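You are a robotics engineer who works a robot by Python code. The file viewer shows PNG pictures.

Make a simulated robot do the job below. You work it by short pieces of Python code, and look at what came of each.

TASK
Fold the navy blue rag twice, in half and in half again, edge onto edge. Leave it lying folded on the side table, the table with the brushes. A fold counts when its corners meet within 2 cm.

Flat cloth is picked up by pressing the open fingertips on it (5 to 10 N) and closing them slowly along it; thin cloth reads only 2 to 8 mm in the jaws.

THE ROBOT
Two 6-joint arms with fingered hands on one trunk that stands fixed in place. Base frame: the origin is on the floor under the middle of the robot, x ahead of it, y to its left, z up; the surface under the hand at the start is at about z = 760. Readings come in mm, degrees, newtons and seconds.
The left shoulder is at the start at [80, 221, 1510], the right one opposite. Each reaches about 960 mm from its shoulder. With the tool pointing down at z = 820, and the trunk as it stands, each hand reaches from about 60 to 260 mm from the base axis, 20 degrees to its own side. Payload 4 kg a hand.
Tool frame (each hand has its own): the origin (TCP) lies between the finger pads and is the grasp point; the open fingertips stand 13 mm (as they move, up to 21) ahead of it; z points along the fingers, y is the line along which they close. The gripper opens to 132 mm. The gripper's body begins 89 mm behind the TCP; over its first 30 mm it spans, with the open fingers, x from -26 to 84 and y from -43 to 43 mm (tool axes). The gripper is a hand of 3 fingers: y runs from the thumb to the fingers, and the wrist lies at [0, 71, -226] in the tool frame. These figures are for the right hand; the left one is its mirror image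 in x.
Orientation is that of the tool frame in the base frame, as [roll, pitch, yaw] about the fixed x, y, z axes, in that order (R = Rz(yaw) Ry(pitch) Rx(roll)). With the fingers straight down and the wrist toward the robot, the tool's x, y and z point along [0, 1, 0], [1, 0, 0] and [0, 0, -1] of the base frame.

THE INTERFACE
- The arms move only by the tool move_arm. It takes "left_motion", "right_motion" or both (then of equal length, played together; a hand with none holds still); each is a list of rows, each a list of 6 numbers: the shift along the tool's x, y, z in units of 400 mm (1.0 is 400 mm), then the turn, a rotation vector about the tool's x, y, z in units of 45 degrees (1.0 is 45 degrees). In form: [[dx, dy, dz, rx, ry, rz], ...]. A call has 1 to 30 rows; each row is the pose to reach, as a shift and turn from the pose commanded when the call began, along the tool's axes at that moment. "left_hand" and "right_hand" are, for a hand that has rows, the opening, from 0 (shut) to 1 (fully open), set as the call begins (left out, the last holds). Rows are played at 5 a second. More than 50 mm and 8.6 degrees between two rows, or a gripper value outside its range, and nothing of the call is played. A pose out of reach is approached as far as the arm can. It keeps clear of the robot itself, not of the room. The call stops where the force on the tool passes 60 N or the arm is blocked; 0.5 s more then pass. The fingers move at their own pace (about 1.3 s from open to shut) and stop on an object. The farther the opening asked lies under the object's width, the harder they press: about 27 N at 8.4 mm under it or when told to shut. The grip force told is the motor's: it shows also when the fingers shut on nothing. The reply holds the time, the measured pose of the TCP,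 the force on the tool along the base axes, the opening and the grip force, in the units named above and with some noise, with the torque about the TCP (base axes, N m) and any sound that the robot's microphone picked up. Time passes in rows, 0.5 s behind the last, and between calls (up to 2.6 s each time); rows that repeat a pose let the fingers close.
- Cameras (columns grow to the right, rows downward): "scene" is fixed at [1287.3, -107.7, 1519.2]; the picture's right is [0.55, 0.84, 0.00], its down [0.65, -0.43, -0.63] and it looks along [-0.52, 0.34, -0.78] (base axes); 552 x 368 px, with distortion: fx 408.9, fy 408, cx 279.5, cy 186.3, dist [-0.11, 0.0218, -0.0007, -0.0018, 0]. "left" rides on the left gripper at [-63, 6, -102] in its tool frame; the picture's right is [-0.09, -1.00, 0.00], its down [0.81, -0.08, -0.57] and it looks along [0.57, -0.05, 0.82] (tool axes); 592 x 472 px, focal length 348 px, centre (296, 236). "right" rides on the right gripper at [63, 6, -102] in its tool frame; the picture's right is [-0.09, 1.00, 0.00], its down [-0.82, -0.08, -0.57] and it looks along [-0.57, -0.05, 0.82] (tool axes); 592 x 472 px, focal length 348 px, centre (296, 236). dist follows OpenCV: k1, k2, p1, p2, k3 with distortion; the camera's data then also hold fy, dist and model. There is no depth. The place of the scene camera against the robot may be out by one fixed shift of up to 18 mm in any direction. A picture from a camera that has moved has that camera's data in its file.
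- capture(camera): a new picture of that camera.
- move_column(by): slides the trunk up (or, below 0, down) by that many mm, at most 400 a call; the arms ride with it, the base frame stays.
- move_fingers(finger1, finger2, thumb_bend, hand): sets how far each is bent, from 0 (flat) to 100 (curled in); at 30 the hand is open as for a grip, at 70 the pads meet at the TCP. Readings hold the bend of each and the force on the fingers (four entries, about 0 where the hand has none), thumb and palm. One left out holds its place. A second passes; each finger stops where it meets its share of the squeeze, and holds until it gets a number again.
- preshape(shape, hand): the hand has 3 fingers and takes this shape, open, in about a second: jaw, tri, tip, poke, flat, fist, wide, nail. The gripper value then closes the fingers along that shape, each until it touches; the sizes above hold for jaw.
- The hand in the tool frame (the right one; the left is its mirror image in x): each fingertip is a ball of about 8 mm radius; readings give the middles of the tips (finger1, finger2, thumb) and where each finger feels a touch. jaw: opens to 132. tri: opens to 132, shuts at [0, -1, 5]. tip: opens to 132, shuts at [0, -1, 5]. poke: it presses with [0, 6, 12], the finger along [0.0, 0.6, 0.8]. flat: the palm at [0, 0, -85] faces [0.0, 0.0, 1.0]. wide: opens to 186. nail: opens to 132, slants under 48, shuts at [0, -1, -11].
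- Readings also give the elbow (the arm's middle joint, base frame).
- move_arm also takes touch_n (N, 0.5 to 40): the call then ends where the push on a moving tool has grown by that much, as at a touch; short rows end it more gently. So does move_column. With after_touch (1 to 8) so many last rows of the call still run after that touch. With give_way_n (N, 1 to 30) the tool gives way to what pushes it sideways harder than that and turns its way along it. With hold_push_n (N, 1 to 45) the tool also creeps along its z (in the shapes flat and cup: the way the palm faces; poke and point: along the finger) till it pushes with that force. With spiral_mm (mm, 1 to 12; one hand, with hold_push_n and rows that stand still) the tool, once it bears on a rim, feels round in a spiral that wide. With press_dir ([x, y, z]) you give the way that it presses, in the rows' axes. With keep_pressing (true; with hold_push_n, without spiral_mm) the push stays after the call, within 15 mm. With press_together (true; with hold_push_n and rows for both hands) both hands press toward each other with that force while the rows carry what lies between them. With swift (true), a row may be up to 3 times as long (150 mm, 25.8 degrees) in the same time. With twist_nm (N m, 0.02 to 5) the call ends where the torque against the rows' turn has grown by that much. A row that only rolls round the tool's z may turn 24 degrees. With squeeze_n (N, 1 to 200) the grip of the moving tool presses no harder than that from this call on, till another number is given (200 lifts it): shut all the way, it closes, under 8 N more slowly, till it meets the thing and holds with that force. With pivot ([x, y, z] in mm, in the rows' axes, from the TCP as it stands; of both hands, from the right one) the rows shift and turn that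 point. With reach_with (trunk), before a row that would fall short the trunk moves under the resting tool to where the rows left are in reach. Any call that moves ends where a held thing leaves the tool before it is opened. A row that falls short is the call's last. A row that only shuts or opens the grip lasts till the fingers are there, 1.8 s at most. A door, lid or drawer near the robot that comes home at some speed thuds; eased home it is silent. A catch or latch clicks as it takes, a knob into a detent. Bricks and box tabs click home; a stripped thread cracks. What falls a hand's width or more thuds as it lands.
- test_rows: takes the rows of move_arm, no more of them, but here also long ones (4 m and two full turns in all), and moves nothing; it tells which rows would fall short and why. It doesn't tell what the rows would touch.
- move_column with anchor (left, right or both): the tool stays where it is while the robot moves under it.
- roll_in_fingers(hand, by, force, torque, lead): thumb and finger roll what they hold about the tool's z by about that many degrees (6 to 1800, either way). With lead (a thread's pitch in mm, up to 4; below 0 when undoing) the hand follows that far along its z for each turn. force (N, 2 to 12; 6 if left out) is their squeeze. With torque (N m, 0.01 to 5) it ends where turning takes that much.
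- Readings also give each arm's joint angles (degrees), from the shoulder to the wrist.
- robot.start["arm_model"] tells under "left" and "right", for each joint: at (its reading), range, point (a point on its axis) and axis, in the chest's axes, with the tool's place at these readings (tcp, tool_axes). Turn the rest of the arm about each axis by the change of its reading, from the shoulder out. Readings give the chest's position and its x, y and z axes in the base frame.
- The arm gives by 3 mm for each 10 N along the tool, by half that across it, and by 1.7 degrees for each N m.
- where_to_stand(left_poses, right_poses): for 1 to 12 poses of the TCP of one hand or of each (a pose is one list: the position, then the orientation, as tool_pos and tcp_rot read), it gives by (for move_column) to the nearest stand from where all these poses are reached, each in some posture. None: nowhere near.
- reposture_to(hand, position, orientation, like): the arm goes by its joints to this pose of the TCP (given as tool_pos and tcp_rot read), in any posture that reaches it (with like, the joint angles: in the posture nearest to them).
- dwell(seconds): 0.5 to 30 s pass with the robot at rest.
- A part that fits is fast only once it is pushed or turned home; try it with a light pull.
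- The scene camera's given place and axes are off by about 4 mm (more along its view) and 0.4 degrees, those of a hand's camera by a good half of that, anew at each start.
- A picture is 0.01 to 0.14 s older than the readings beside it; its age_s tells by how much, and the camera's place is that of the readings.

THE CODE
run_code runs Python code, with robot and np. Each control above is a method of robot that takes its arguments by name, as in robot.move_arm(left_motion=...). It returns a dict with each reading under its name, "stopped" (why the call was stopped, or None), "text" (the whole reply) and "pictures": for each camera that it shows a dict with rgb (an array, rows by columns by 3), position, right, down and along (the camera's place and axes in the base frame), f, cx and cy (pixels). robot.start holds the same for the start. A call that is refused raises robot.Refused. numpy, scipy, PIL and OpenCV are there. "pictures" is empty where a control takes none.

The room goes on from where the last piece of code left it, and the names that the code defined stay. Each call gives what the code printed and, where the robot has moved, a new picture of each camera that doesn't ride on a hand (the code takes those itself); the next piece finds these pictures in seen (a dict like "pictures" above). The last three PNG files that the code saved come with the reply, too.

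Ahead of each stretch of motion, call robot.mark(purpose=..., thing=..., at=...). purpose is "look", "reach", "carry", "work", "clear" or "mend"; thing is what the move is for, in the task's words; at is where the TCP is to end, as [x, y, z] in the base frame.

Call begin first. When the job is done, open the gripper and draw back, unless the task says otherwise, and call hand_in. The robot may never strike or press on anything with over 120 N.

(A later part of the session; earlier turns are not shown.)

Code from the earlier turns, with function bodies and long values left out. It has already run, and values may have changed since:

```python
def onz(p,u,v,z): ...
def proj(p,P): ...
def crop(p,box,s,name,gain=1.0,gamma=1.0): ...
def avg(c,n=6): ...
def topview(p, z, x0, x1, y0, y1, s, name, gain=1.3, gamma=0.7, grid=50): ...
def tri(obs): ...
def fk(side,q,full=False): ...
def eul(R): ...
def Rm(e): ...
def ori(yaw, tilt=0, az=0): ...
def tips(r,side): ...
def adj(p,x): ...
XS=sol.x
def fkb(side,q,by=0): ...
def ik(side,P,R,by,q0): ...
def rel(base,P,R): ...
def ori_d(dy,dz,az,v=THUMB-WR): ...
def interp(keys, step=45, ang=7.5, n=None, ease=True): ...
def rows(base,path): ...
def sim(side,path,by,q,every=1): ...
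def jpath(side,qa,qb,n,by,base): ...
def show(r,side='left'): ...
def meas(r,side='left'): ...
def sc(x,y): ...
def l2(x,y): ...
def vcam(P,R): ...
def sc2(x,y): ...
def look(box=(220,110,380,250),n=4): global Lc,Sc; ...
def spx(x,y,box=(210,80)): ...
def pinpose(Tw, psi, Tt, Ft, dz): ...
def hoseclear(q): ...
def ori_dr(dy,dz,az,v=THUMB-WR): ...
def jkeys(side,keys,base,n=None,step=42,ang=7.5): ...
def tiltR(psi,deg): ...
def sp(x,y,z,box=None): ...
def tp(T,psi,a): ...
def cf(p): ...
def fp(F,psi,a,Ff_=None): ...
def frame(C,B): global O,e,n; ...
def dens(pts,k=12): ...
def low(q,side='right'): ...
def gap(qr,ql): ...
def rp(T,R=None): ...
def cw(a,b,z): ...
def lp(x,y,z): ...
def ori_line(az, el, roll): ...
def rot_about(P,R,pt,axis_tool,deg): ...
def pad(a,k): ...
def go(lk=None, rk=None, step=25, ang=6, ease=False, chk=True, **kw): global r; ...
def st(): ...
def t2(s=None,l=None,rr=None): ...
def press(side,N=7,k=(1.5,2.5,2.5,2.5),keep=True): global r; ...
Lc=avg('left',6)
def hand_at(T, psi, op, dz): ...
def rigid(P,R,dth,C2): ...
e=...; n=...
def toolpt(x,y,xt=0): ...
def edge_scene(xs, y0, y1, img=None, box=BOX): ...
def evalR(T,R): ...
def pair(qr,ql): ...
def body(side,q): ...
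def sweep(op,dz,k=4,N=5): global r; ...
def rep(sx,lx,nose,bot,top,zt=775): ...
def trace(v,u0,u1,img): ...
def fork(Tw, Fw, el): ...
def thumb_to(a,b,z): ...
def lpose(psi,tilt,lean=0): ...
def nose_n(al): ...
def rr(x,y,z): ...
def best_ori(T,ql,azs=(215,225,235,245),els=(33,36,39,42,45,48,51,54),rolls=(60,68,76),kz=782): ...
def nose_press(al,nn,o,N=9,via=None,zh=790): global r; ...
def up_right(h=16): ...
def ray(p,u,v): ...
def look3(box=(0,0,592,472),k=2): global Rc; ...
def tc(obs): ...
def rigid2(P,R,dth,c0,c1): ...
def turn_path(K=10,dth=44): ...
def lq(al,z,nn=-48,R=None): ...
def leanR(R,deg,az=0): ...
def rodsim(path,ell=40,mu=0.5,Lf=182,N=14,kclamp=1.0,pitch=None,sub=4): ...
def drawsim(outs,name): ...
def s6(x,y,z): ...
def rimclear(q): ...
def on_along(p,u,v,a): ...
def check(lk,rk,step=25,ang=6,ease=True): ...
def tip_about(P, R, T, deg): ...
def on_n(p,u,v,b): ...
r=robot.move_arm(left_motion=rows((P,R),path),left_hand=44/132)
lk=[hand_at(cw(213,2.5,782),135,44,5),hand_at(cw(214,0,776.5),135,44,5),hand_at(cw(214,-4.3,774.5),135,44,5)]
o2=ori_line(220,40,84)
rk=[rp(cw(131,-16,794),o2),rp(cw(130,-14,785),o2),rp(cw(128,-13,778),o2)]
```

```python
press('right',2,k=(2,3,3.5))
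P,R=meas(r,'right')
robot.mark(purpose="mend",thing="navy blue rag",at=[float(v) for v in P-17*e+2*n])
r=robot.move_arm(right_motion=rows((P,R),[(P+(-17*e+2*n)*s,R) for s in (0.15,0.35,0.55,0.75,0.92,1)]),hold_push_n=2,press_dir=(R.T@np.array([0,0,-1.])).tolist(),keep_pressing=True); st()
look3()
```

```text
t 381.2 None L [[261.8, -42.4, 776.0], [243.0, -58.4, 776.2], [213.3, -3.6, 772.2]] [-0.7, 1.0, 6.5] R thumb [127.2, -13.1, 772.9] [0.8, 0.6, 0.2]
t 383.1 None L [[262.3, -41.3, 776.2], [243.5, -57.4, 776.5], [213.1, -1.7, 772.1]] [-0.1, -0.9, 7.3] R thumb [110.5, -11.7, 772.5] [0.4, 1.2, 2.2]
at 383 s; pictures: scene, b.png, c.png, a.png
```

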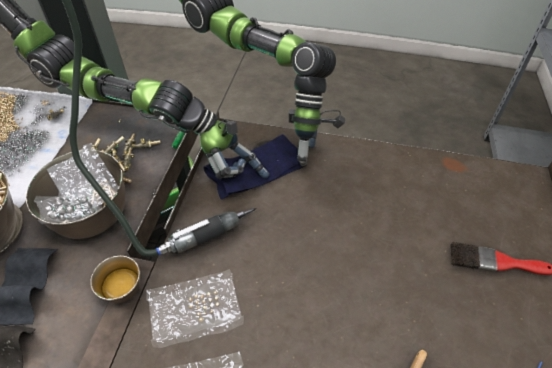

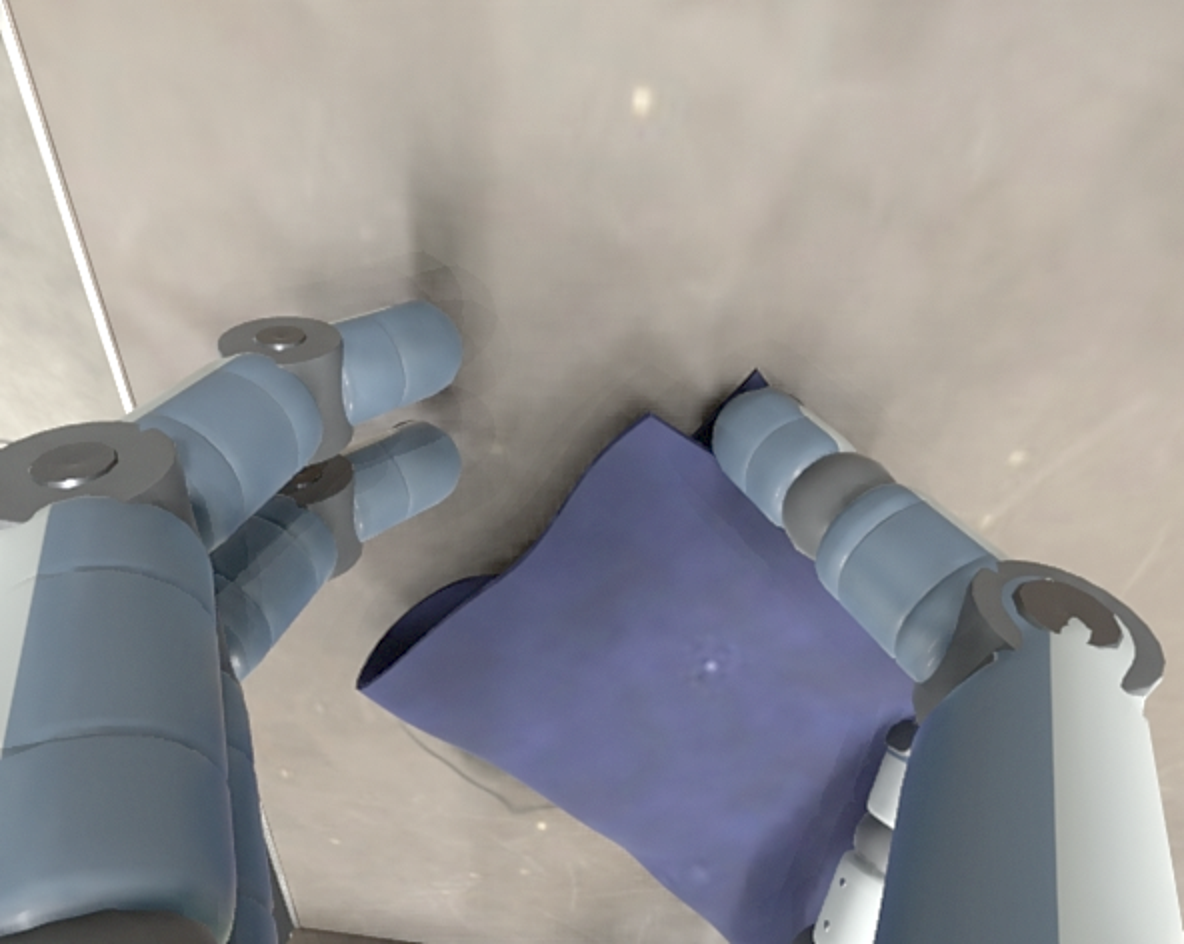

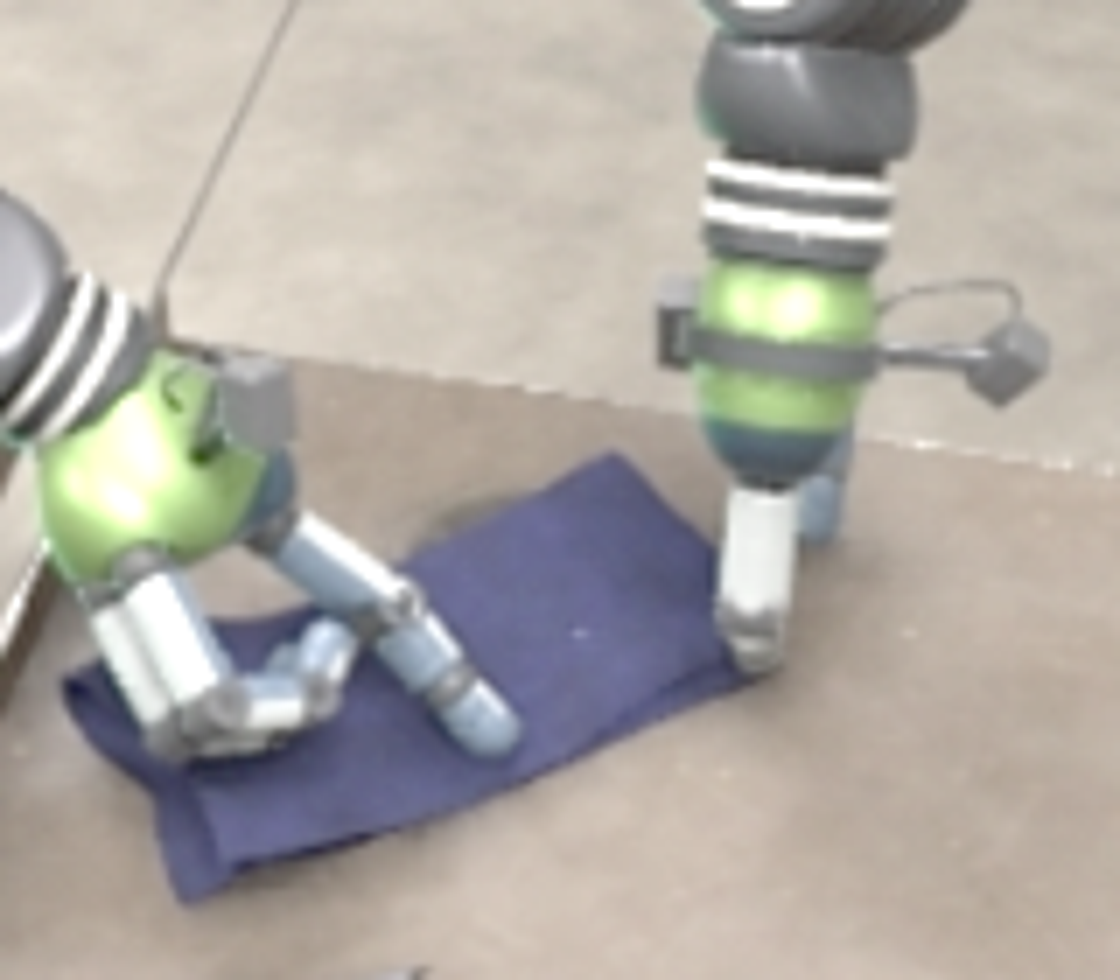

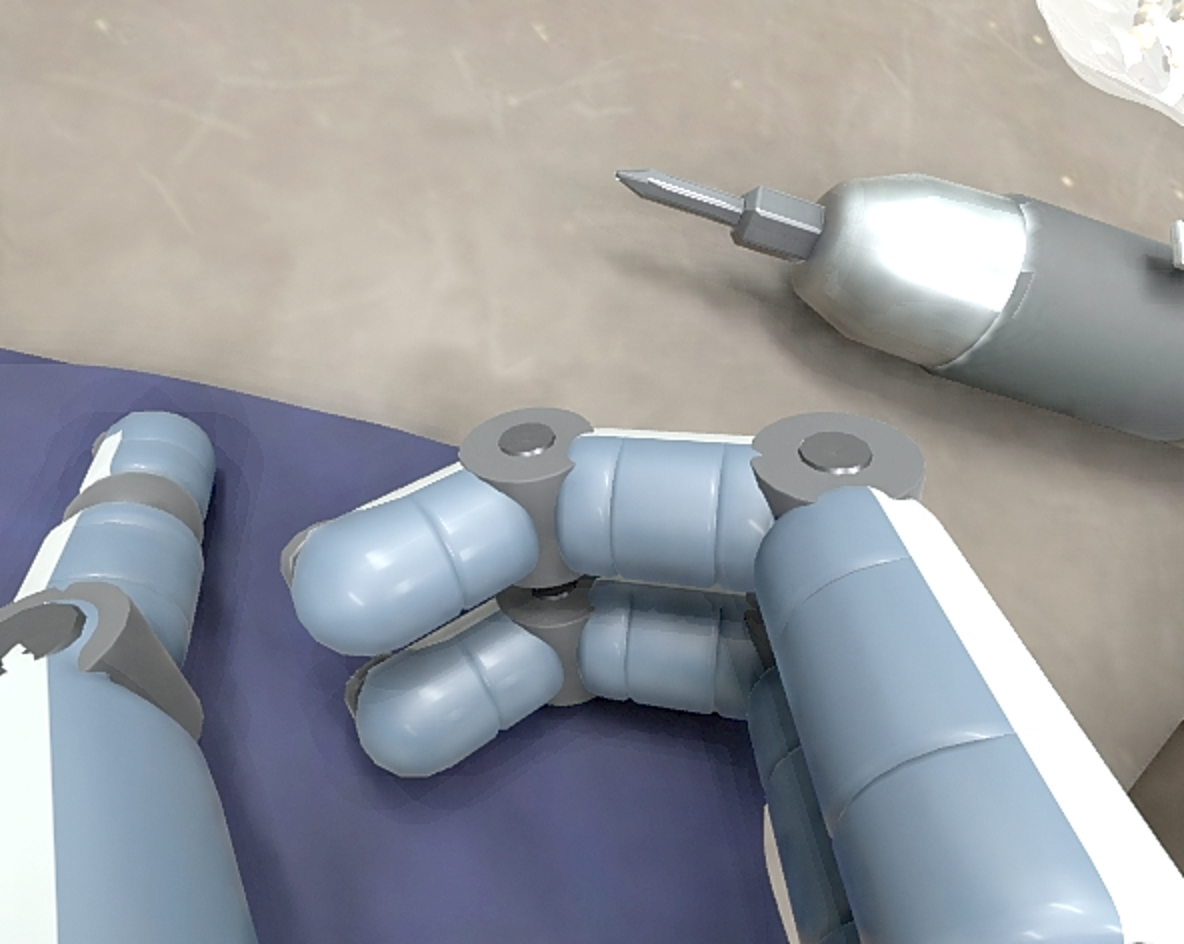

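```python
print('B',lp(757,369,768),'A',lp(651,414,775),'NL',t2(s=(616,451),l=(357,688)),'speck',t2(s=(579,633),l=(711,667)))
print('C',cf(sp(185,908,764)),'D',cf(sp(222,873,773)),'NR',cf(sp(62,681,783)))
print('bottom end edge',[lp(x,y,z).tolist() for x,y,z in [(697,435,766),(497,575,766),(450,582,767),(400,620,770)]])
print('top end edge',[lp(x,y,z).tolist() for x,y,z in [(590,470,777),(545,535,775),(497,575,777),(420,640,782)]])
crop(Lc,(150,150,430,360),4,'b.png',1.9,0.6)
```

```text
B [2.238e+02 5.000e-01 7.680e+02] A [229.2 -17.6 775. ] NL ([210.3, -103.1, 785.4], 1.3) speck ([162.2, -42.2, 768.8], 1.3)
C [ -8.7   4.  764. ] D [  6.    3.1 773. ] NR [-11.7 -92.3 783. ]
bottom end edge [[216.5, -15.5, 766.0], [208.1, -71.6, 766.0], [212.5, -81.6, 767.0], [211.2, -97.4, 770.0]]
top end edge [[226.1, -32.4, 777.0], [217.1, -49.7, 775.0], [214.9, -63.3, 777.0], [211.9, -85.6, 782.0]]
at 383 s; pictures: b.png
```

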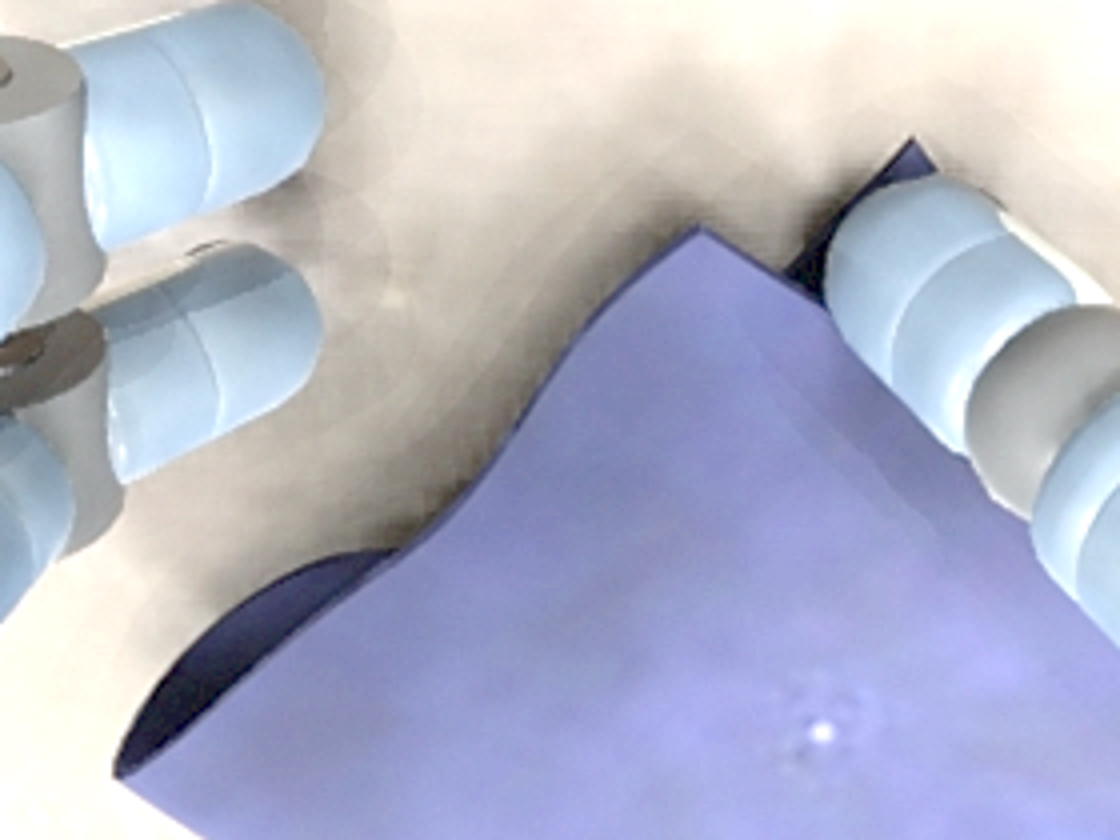

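```python
P,R=meas(r,'right')
robot.mark(purpose="mend",thing="navy blue rag",at=[float(v) for v in P-13*e+2*n])
r=robot.move_arm(right_motion=rows((P,R),[(P+(-13*e+2*n)*s,R) for s in (0.2,0.4,0.6,0.8,1)]),hold_push_n=1.5,press_dir=(R.T@np.array([0,0,-1.])).tolist(),keep_pressing=True); st()
look3()
```

```text
t 384.6 None L [[261.8, -41.1, 775.7], [243.0, -57.1, 775.9], [213.9, -2.9, 771.4]] [0.7, -1.1, 6.5] R thumb [99.1, -9.1, 773.4] [0.8, 0.9, 2.0]
at 385 s; pictures: scene, b.png, c.png, a.png
```

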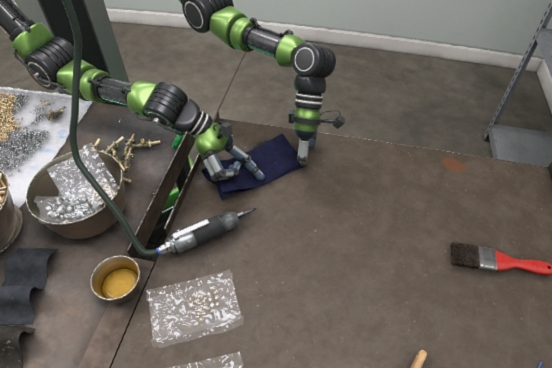

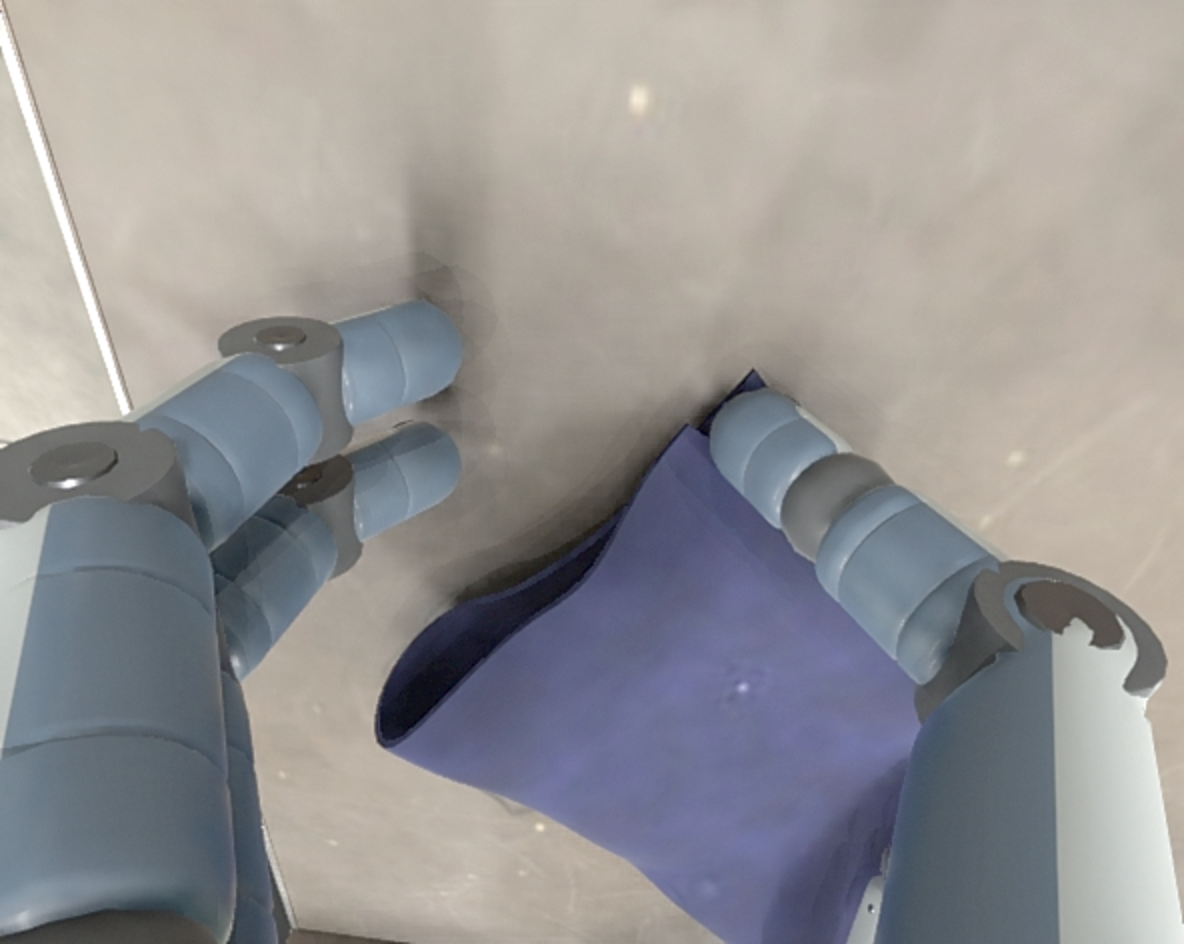

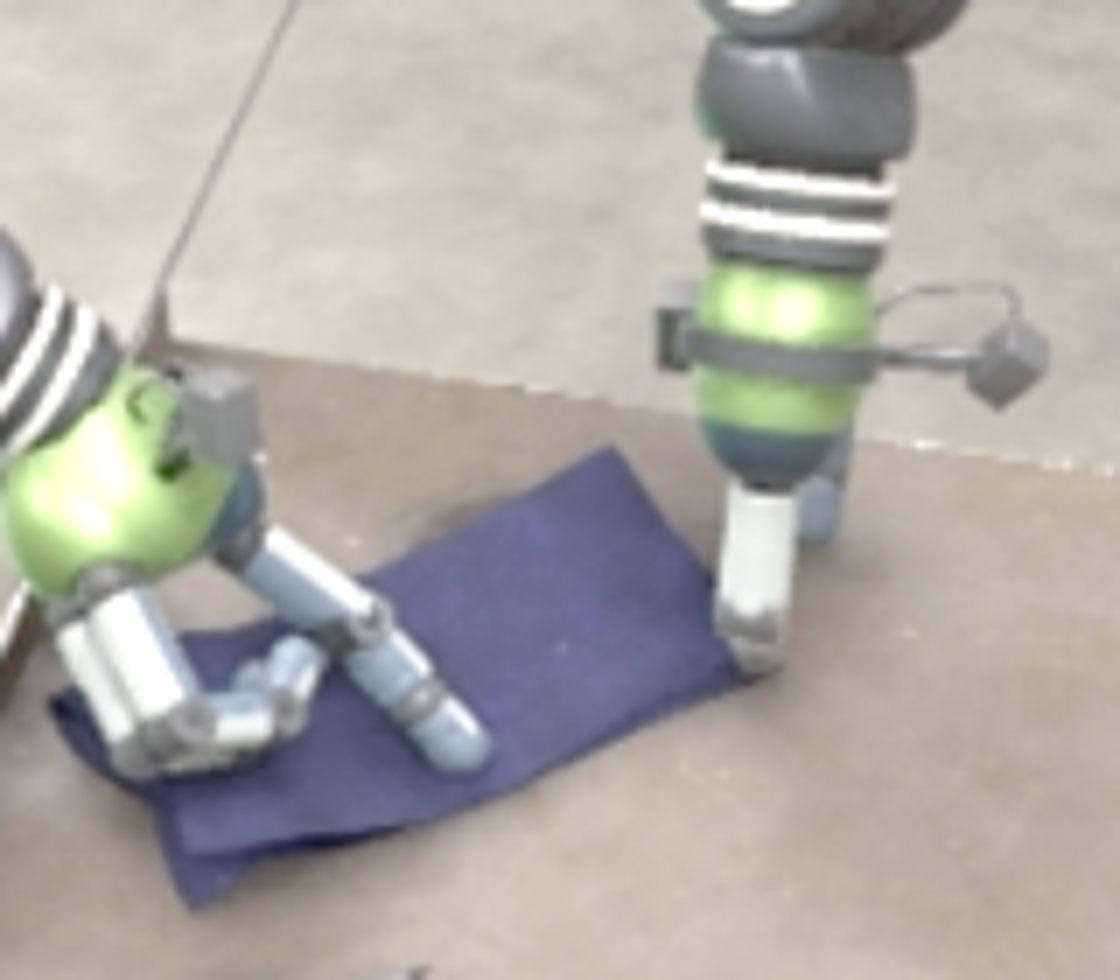

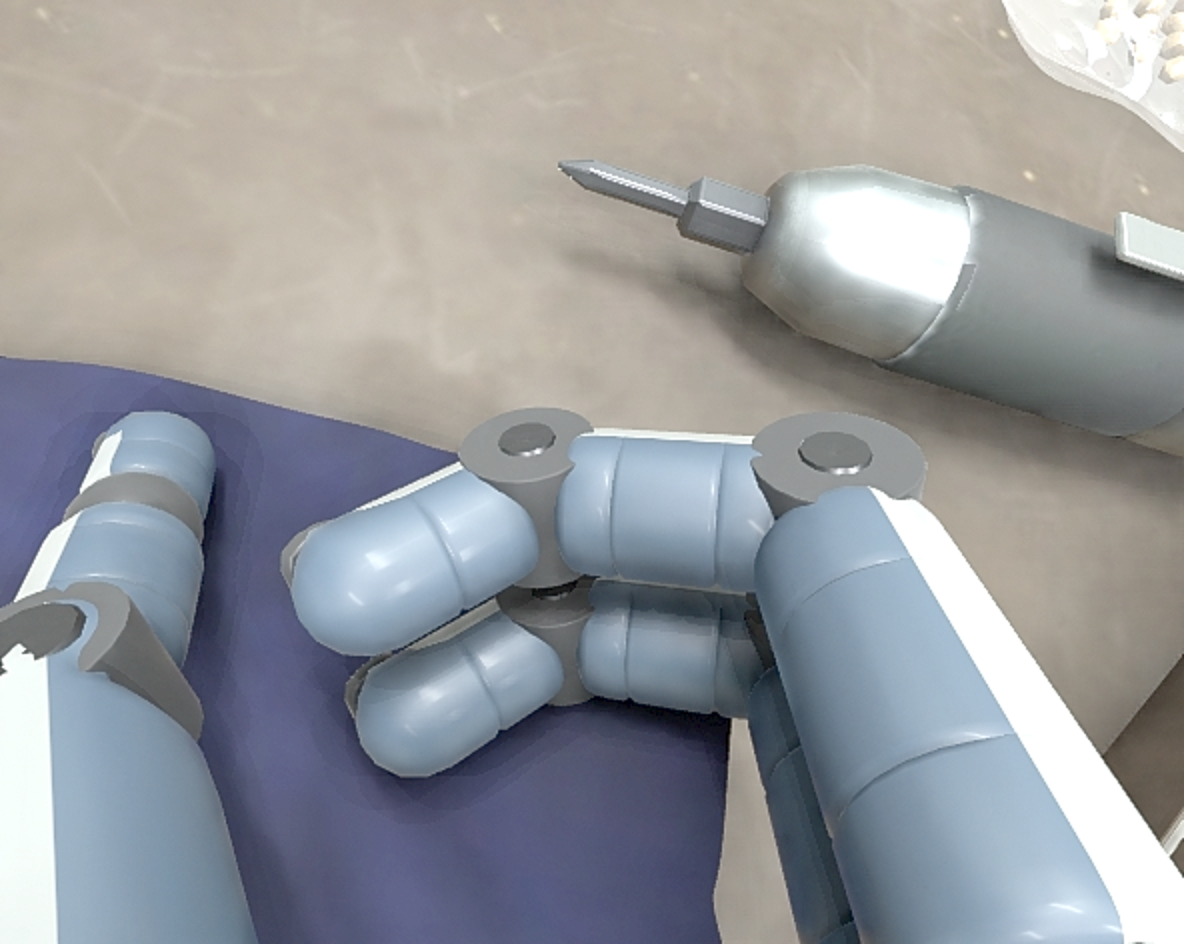

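```python
print('B',lp(753,369,768),'A',[lp(686,425,z).tolist() for z in (772,778)],'NL',t2(s=(612,445),l=(382,745)),'speck',t2(s=(563,648),l=(743,688)))
print('C',cf(sp(193,914,764)),'D',[cf(sp(181,853,z)).tolist() for z in (772,780)],'NR',cf(sp(48,700,783)))
print('bottom end edge',[lp(x,y,z).tolist() for x,y,z in [(697,428,766),(615,515,766),(540,568,766),(455,605,766),(400,660,772)]])
print('top end edge',[lp(x,y,z).tolist() for x,y,z in [(625,510,778),(585,580,782),(500,642,784),(430,715,790)]])
crop(Lc,(150,150,430,400),4,'b.png',1.9,0.6); Sc=adj(avg('scene',10),XS); crop(Sc,(198,125,313,205),10,'c.png',2.4,0.75)
```

```text
B [2.239e+02 3.000e-01 7.680e+02] A [[222.4, -14.0, 772.0], [225.5, -12.4, 778.0]] NL ([204.0, -94.7, 798.2], 1.2) speck ([153.4, -38.0, 769.8], 1.5)
C [ -7.4   7.5 764. ] D [[-2.5, -11.8, 772.0], [-4.2, -5.5, 780.0]] NR [-19.2 -86.3 783. ]
bottom end edge [[217.6, -14.3, 766.0], [208.4, -38.9, 766.0], [204.7, -61.3, 766.0], [205.6, -85.6, 766.0], [202.2, -104.2, 772.0]]
top end edge [[215.8, -30.9, 778.0], [208.1, -44.8, 782.0], [204.3, -68.5, 784.0], [198.8, -90.7, 790.0]]
at 385 s; pictures: b.png, c.png
```

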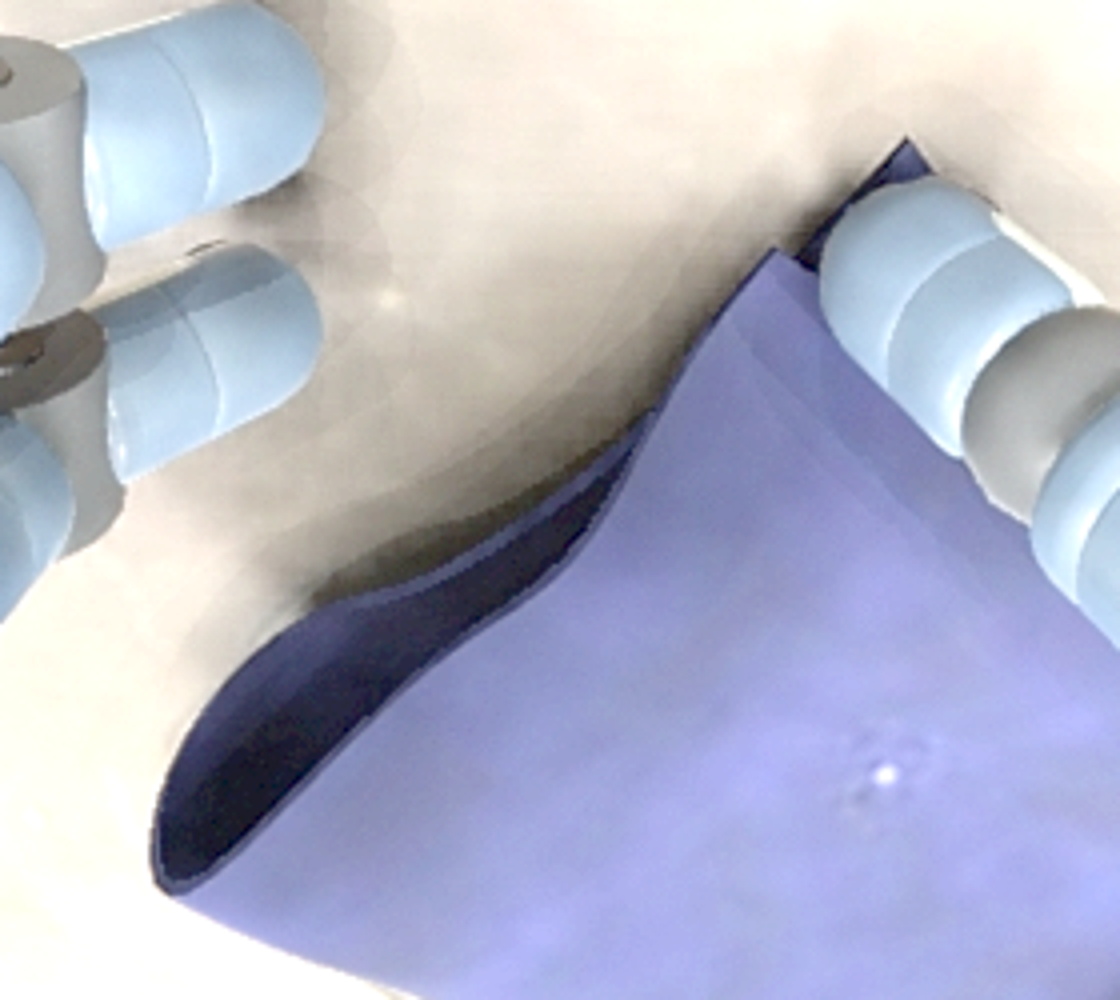

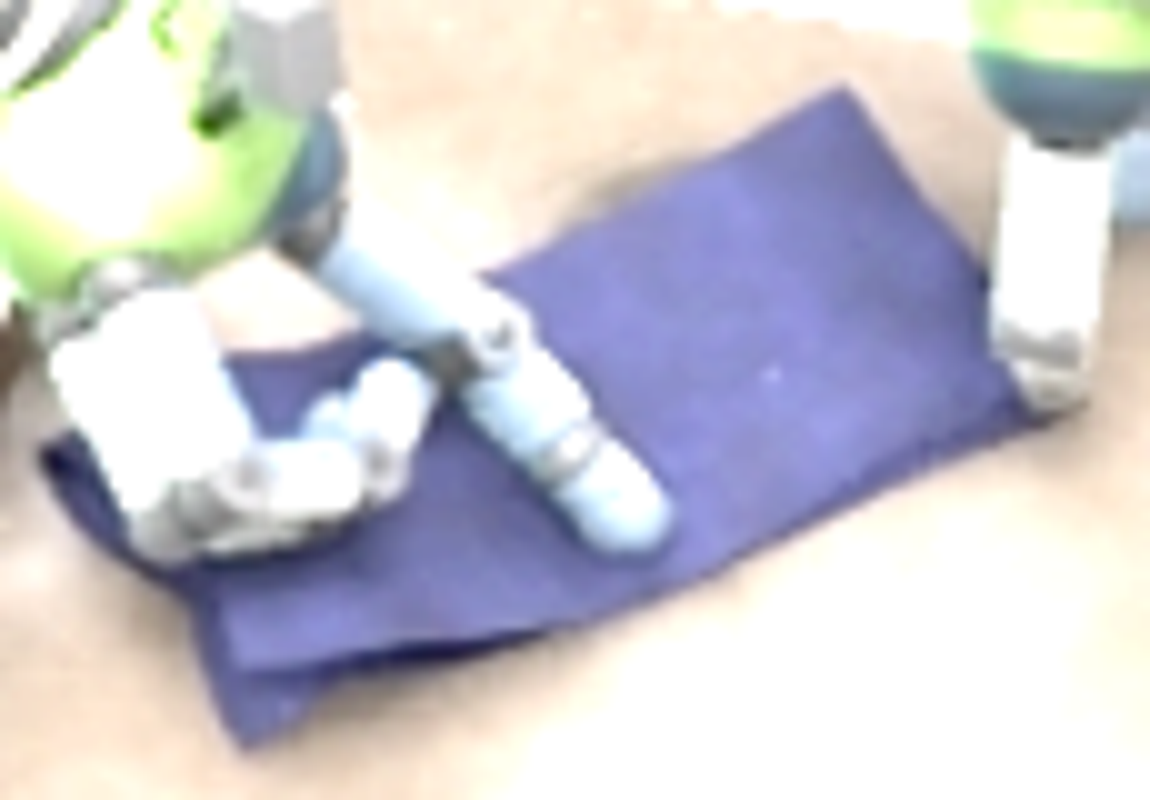

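```python
P,R=meas(r,'left')
robot.mark(purpose="mend",thing="navy blue rag",at=[float(v) for v in P+[0,0,28]+4*n])
r=robot.move_arm(left_motion=rows((P,R),[(P+[0,0,4],R),(P+[0,0,11]+3*n,R),(P+[0,0,21]+4*n,R),(P+[0,0,28]+3*n-3*e,R)])); st()
look3()
```

```text
t 385.9 None L [[258.2, -38.7, 800.2], [239.4, -54.7, 800.4], [210.4, -0.5, 795.3]] [-0.4, -0.5, 0.1] R thumb [98.9, -9.2, 773.1] [0.4, 0.9, 1.0]
at 386 s; pictures: scene, b.png, c.png, a.png
```

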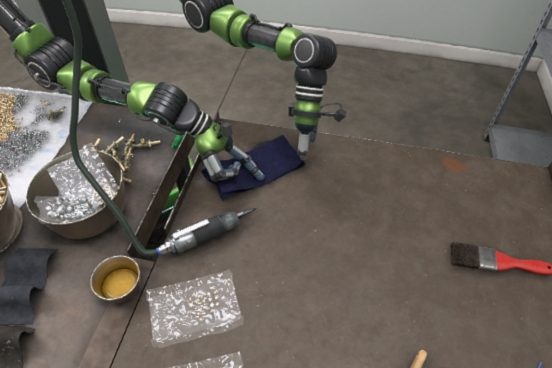

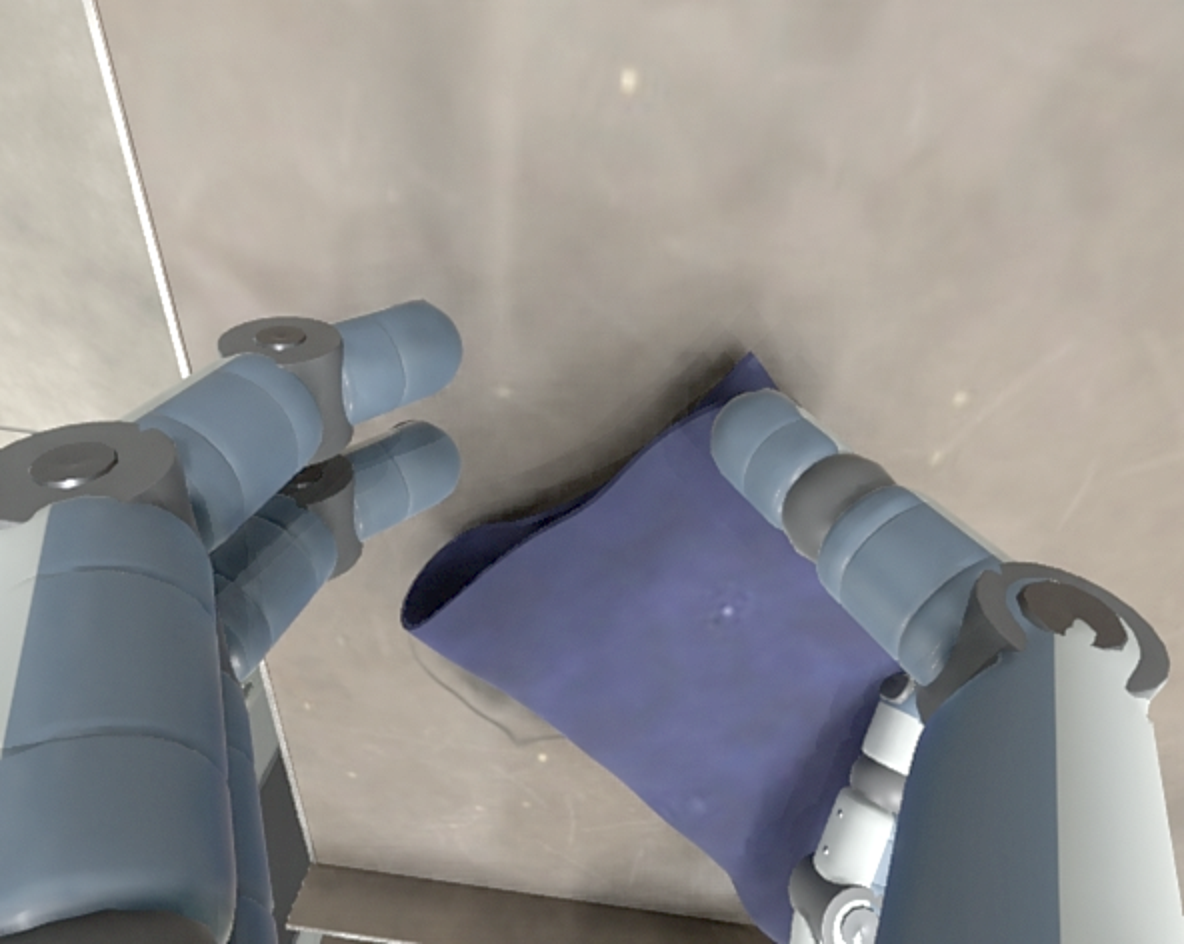

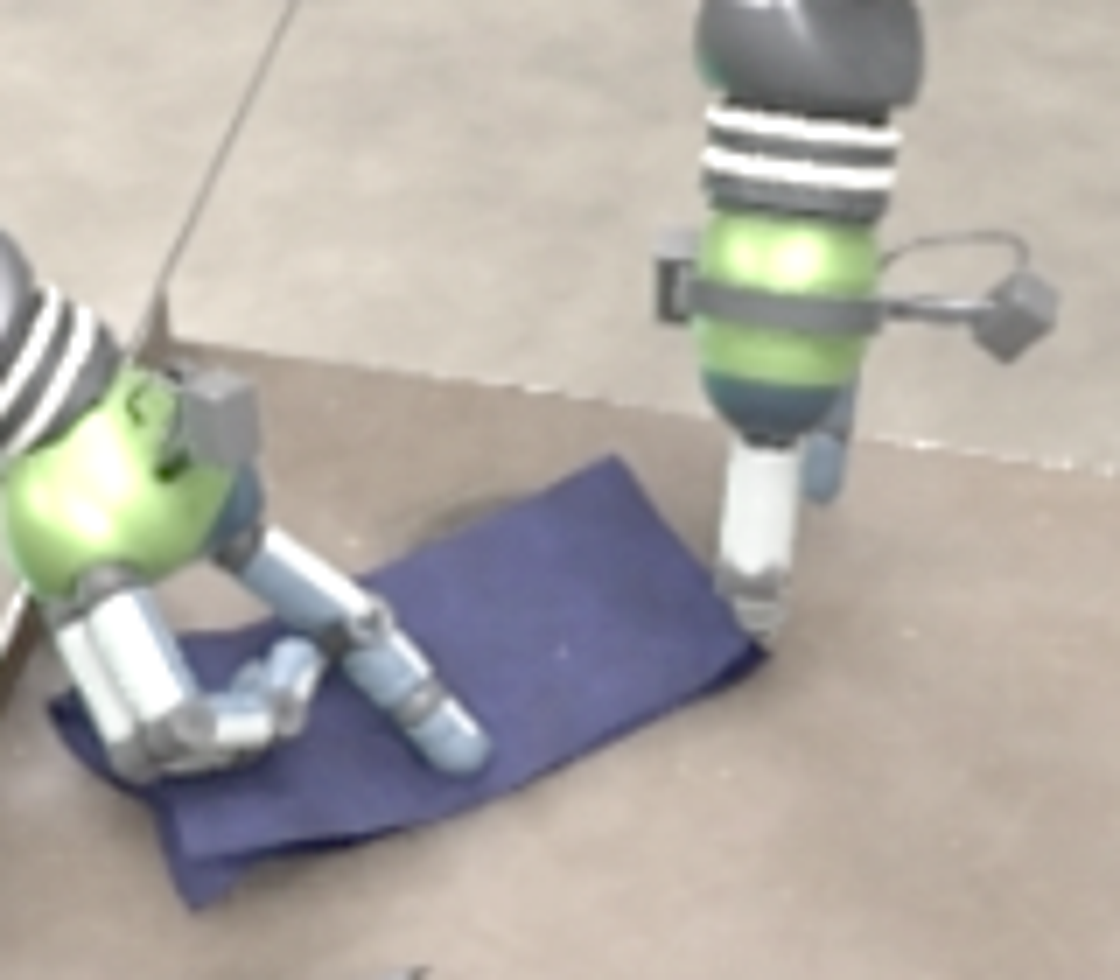

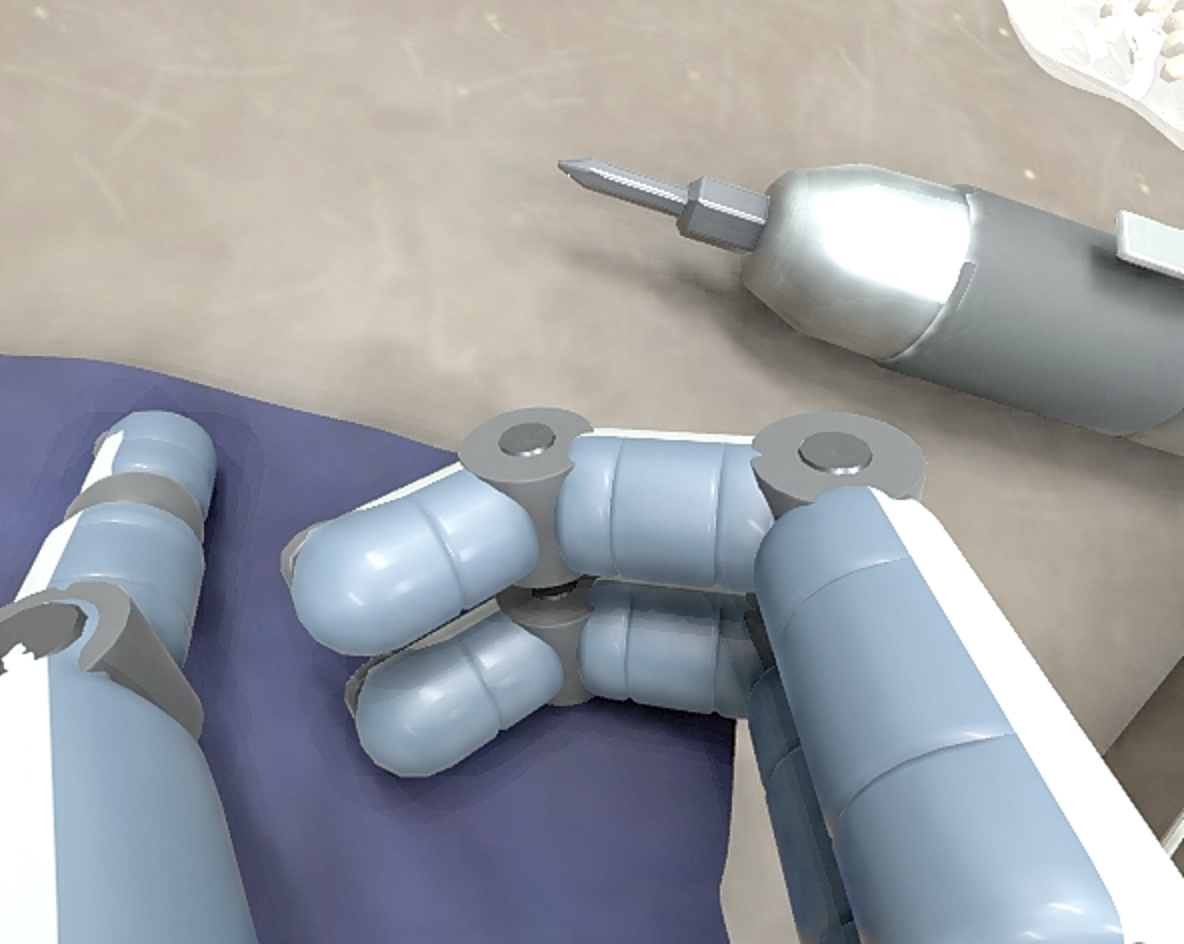

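```python
print('B',t2(s=(772,654),l=(751,351)),'NL',t2(s=(614,455),l=(407,629)),'speck',t2(s=(562,651),l=(728,610)))
print('top end edge',[lp(x,y,z).tolist() for x,y,z in [(722,405,775),(680,425,776),(600,490,776),(520,545,780),(450,600,786)]])
crop(Lc,(180,150,430,340),4,'b.png',1.9,0.6); Sc=adj(avg('scene',12),XS); crop(Sc,(265,125,315,185),18,'c.png',2.6,0.75)
```

```text
B ([216.4, 1.8, 771.1], 0.0) NL ([205.3, -95.8, 791.8], 1.3) speck ([152.7, -37.0, 768.8], 1.0)
top end edge [[210.5, -8.3, 775.0], [211.4, -17.8, 776.0], [206.2, -42.0, 776.0], [204.9, -65.4, 780.0], [203.3, -87.1, 786.0]]
at 386 s; pictures: b.png, c.png
```

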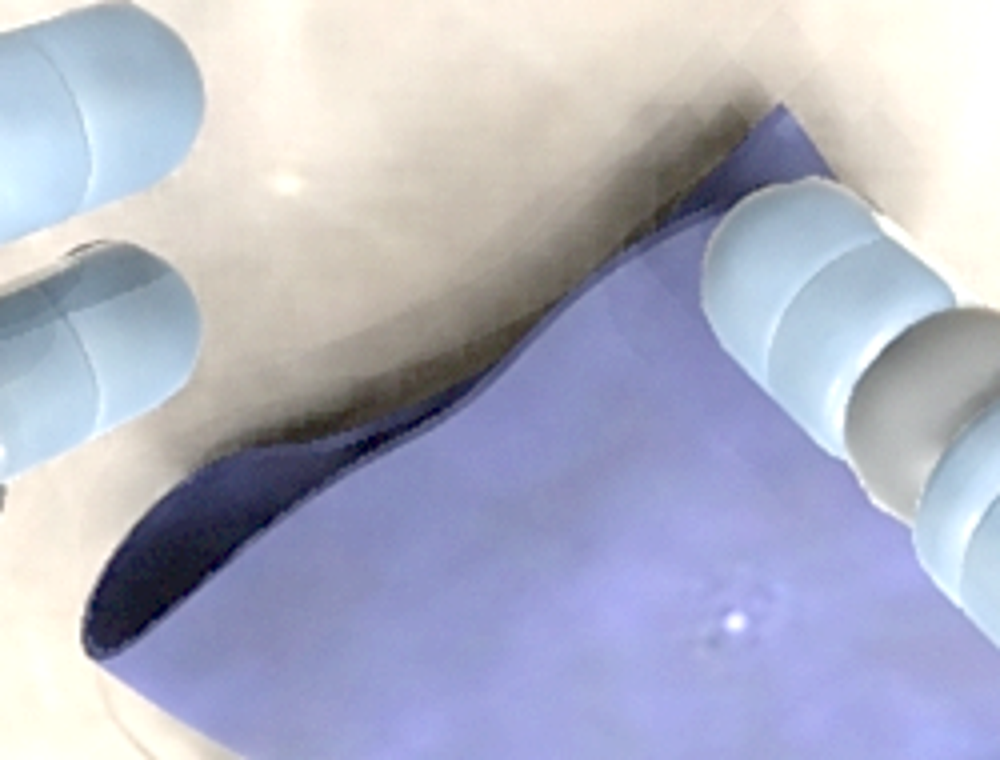

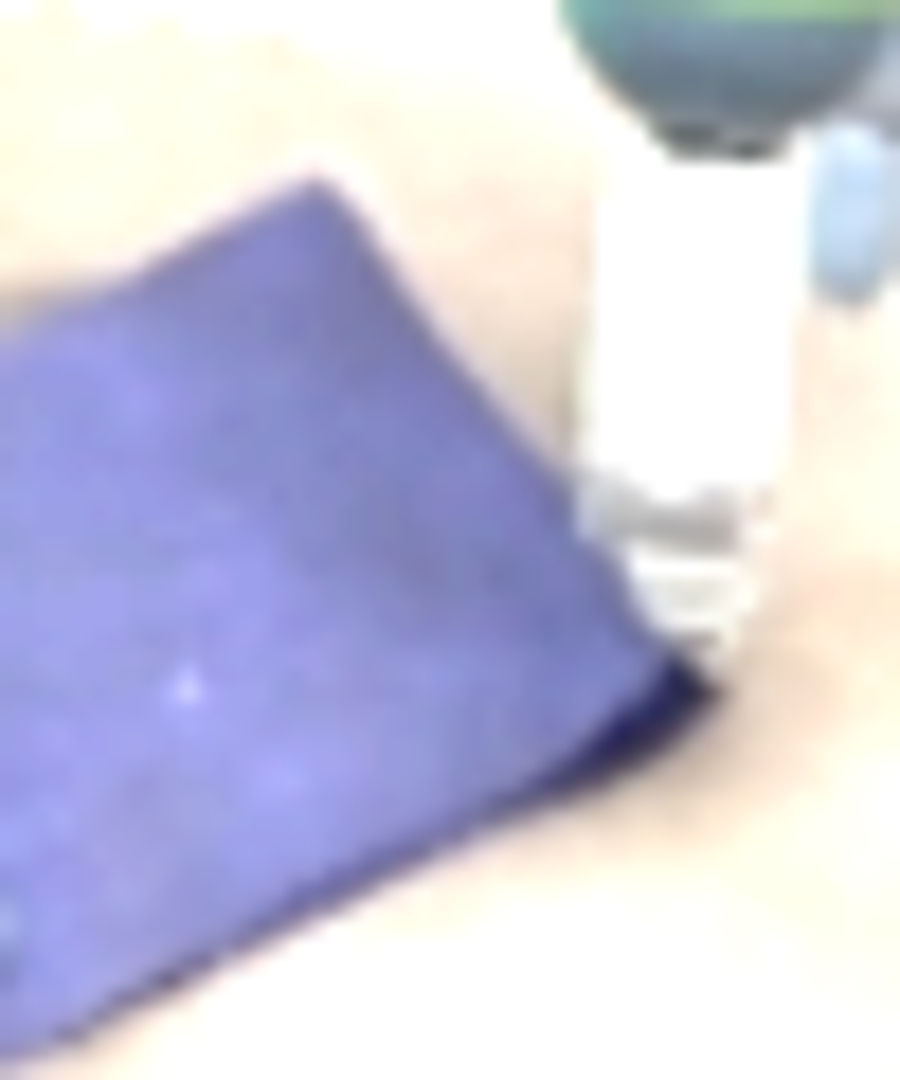

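```python
lk=[hand_at(cw(199,-11,787),126,44,4),hand_at(cw(198,-11,776.5),123,44,3)]
robot.mark(purpose="mend",thing="navy blue rag",at=[float(v) for v in lk[-1][0]])
go(lk=lk,step=9,ease=False)
press('left',8,k=(1.5,2.5,2.5))
o3=ori_line(218,35,88)
P,R=meas(r,'right')
rk=[(P+[0,0,16],R),rp(cw(150,-40,797),ori_line(219,37,86)),rp(cw(188,-44,790),o3),rp(cw(192,-45,776),o3)]
a,b=check(None,rk,18,6)
robot.mark(purpose="mend",thing="navy blue rag",at=[float(v) for v in rk[-1][0]])
go(rk=rk,step=18,ease=True)
look3()
```

```text
rows 3 err 0.0 gap 82.0 hose 96.0 low 893.0
t 387.6 None L [[254.3, -39.0, 779.9], [239.0, -58.4, 780.3], [199.7, -11.0, 776.7]] [-0.4, -0.3, 0.2] R thumb [99.0, -9.1, 773.1] [-0.2, 0.9, 1.0]
t 388.7 None L [[251.8, -37.8, 774.2], [236.6, -57.3, 774.6], [197.2, -9.9, 773.7]] [-1.2, -0.7, 9.1] R thumb [98.6, -9.5, 773.4] [-0.5, 0.3, 1.4]
[220.0, -29.0, 778.0] [98.0, -9.0, 781.0] 0.0 0.0 (73, 'thumb') low 897 rim 69 hose 93 kn 802
[220.0, -29.0, 778.0] [98.0, -9.0, 790.0] 0.0 0.0 (70, 'thumb') low 897 rim 76 hose 91 kn 811
[220.0, -29.0, 778.0] [105.0, -14.0, 793.0] 0.0 0.0 (63, 'thumb') low 894 rim 78 hose 98 kn 814
[220.0, -29.0, 778.0] [120.0, -25.0, 796.0] 0.0 0.0 (51, 'thumb') low 892 rim 80 hose 114 kn 816
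[220.0, -29.0, 778.0] [138.0, -36.0, 797.0] 0.0 0.0 (40, 'thumb') low 893 rim 84 hose 131 kn 817
[220.0, -29.0, 778.0] [154.0, -40.0, 797.0] 0.0 0.0 (31, 'thumb') low 897 rim 89 hose 144 kn 817
[220.0, -29.0, 778.0] [172.0, -42.0, 795.0] 0.0 0.0 (24, 'thumb') low 905 rim 95 hose 156 kn 815
[220.0, -29.0, 778.0] [187.0, -44.0, 791.0] 0.0 0.0 (20, 'thumb') low 910 rim 93 hose 165 kn 811
[220.0, -29.0, 778.0] [191.0, -45.0, 783.0] 0.0 0.0 (16, 'thumb') low 910 rim 87 hose 169 kn 802
[220.0, -29.0, 778.0] [192.0, -45.0, 776.0] 0.0 0.0 (15, 'thumb') low 909 rim 81 hose 171 kn 796
rows 10 err 0.0 gap 12.0 hose 91.0 low 892.0
stopped in row 3 (right hand): the held thing left the tool; the commanded pose is now the measured one
t 392.3 None L [[253.3, -38.0, 775.6], [238.1, -57.5, 776.0], [196.8, -8.0, 773.1]] [0.5, 1.0, 8.9] R thumb [192.6, -44.5, 776.3] [0.1, -0.9, -0.3]
at 392 s; pictures: scene, b.png, c.png, a.png
```

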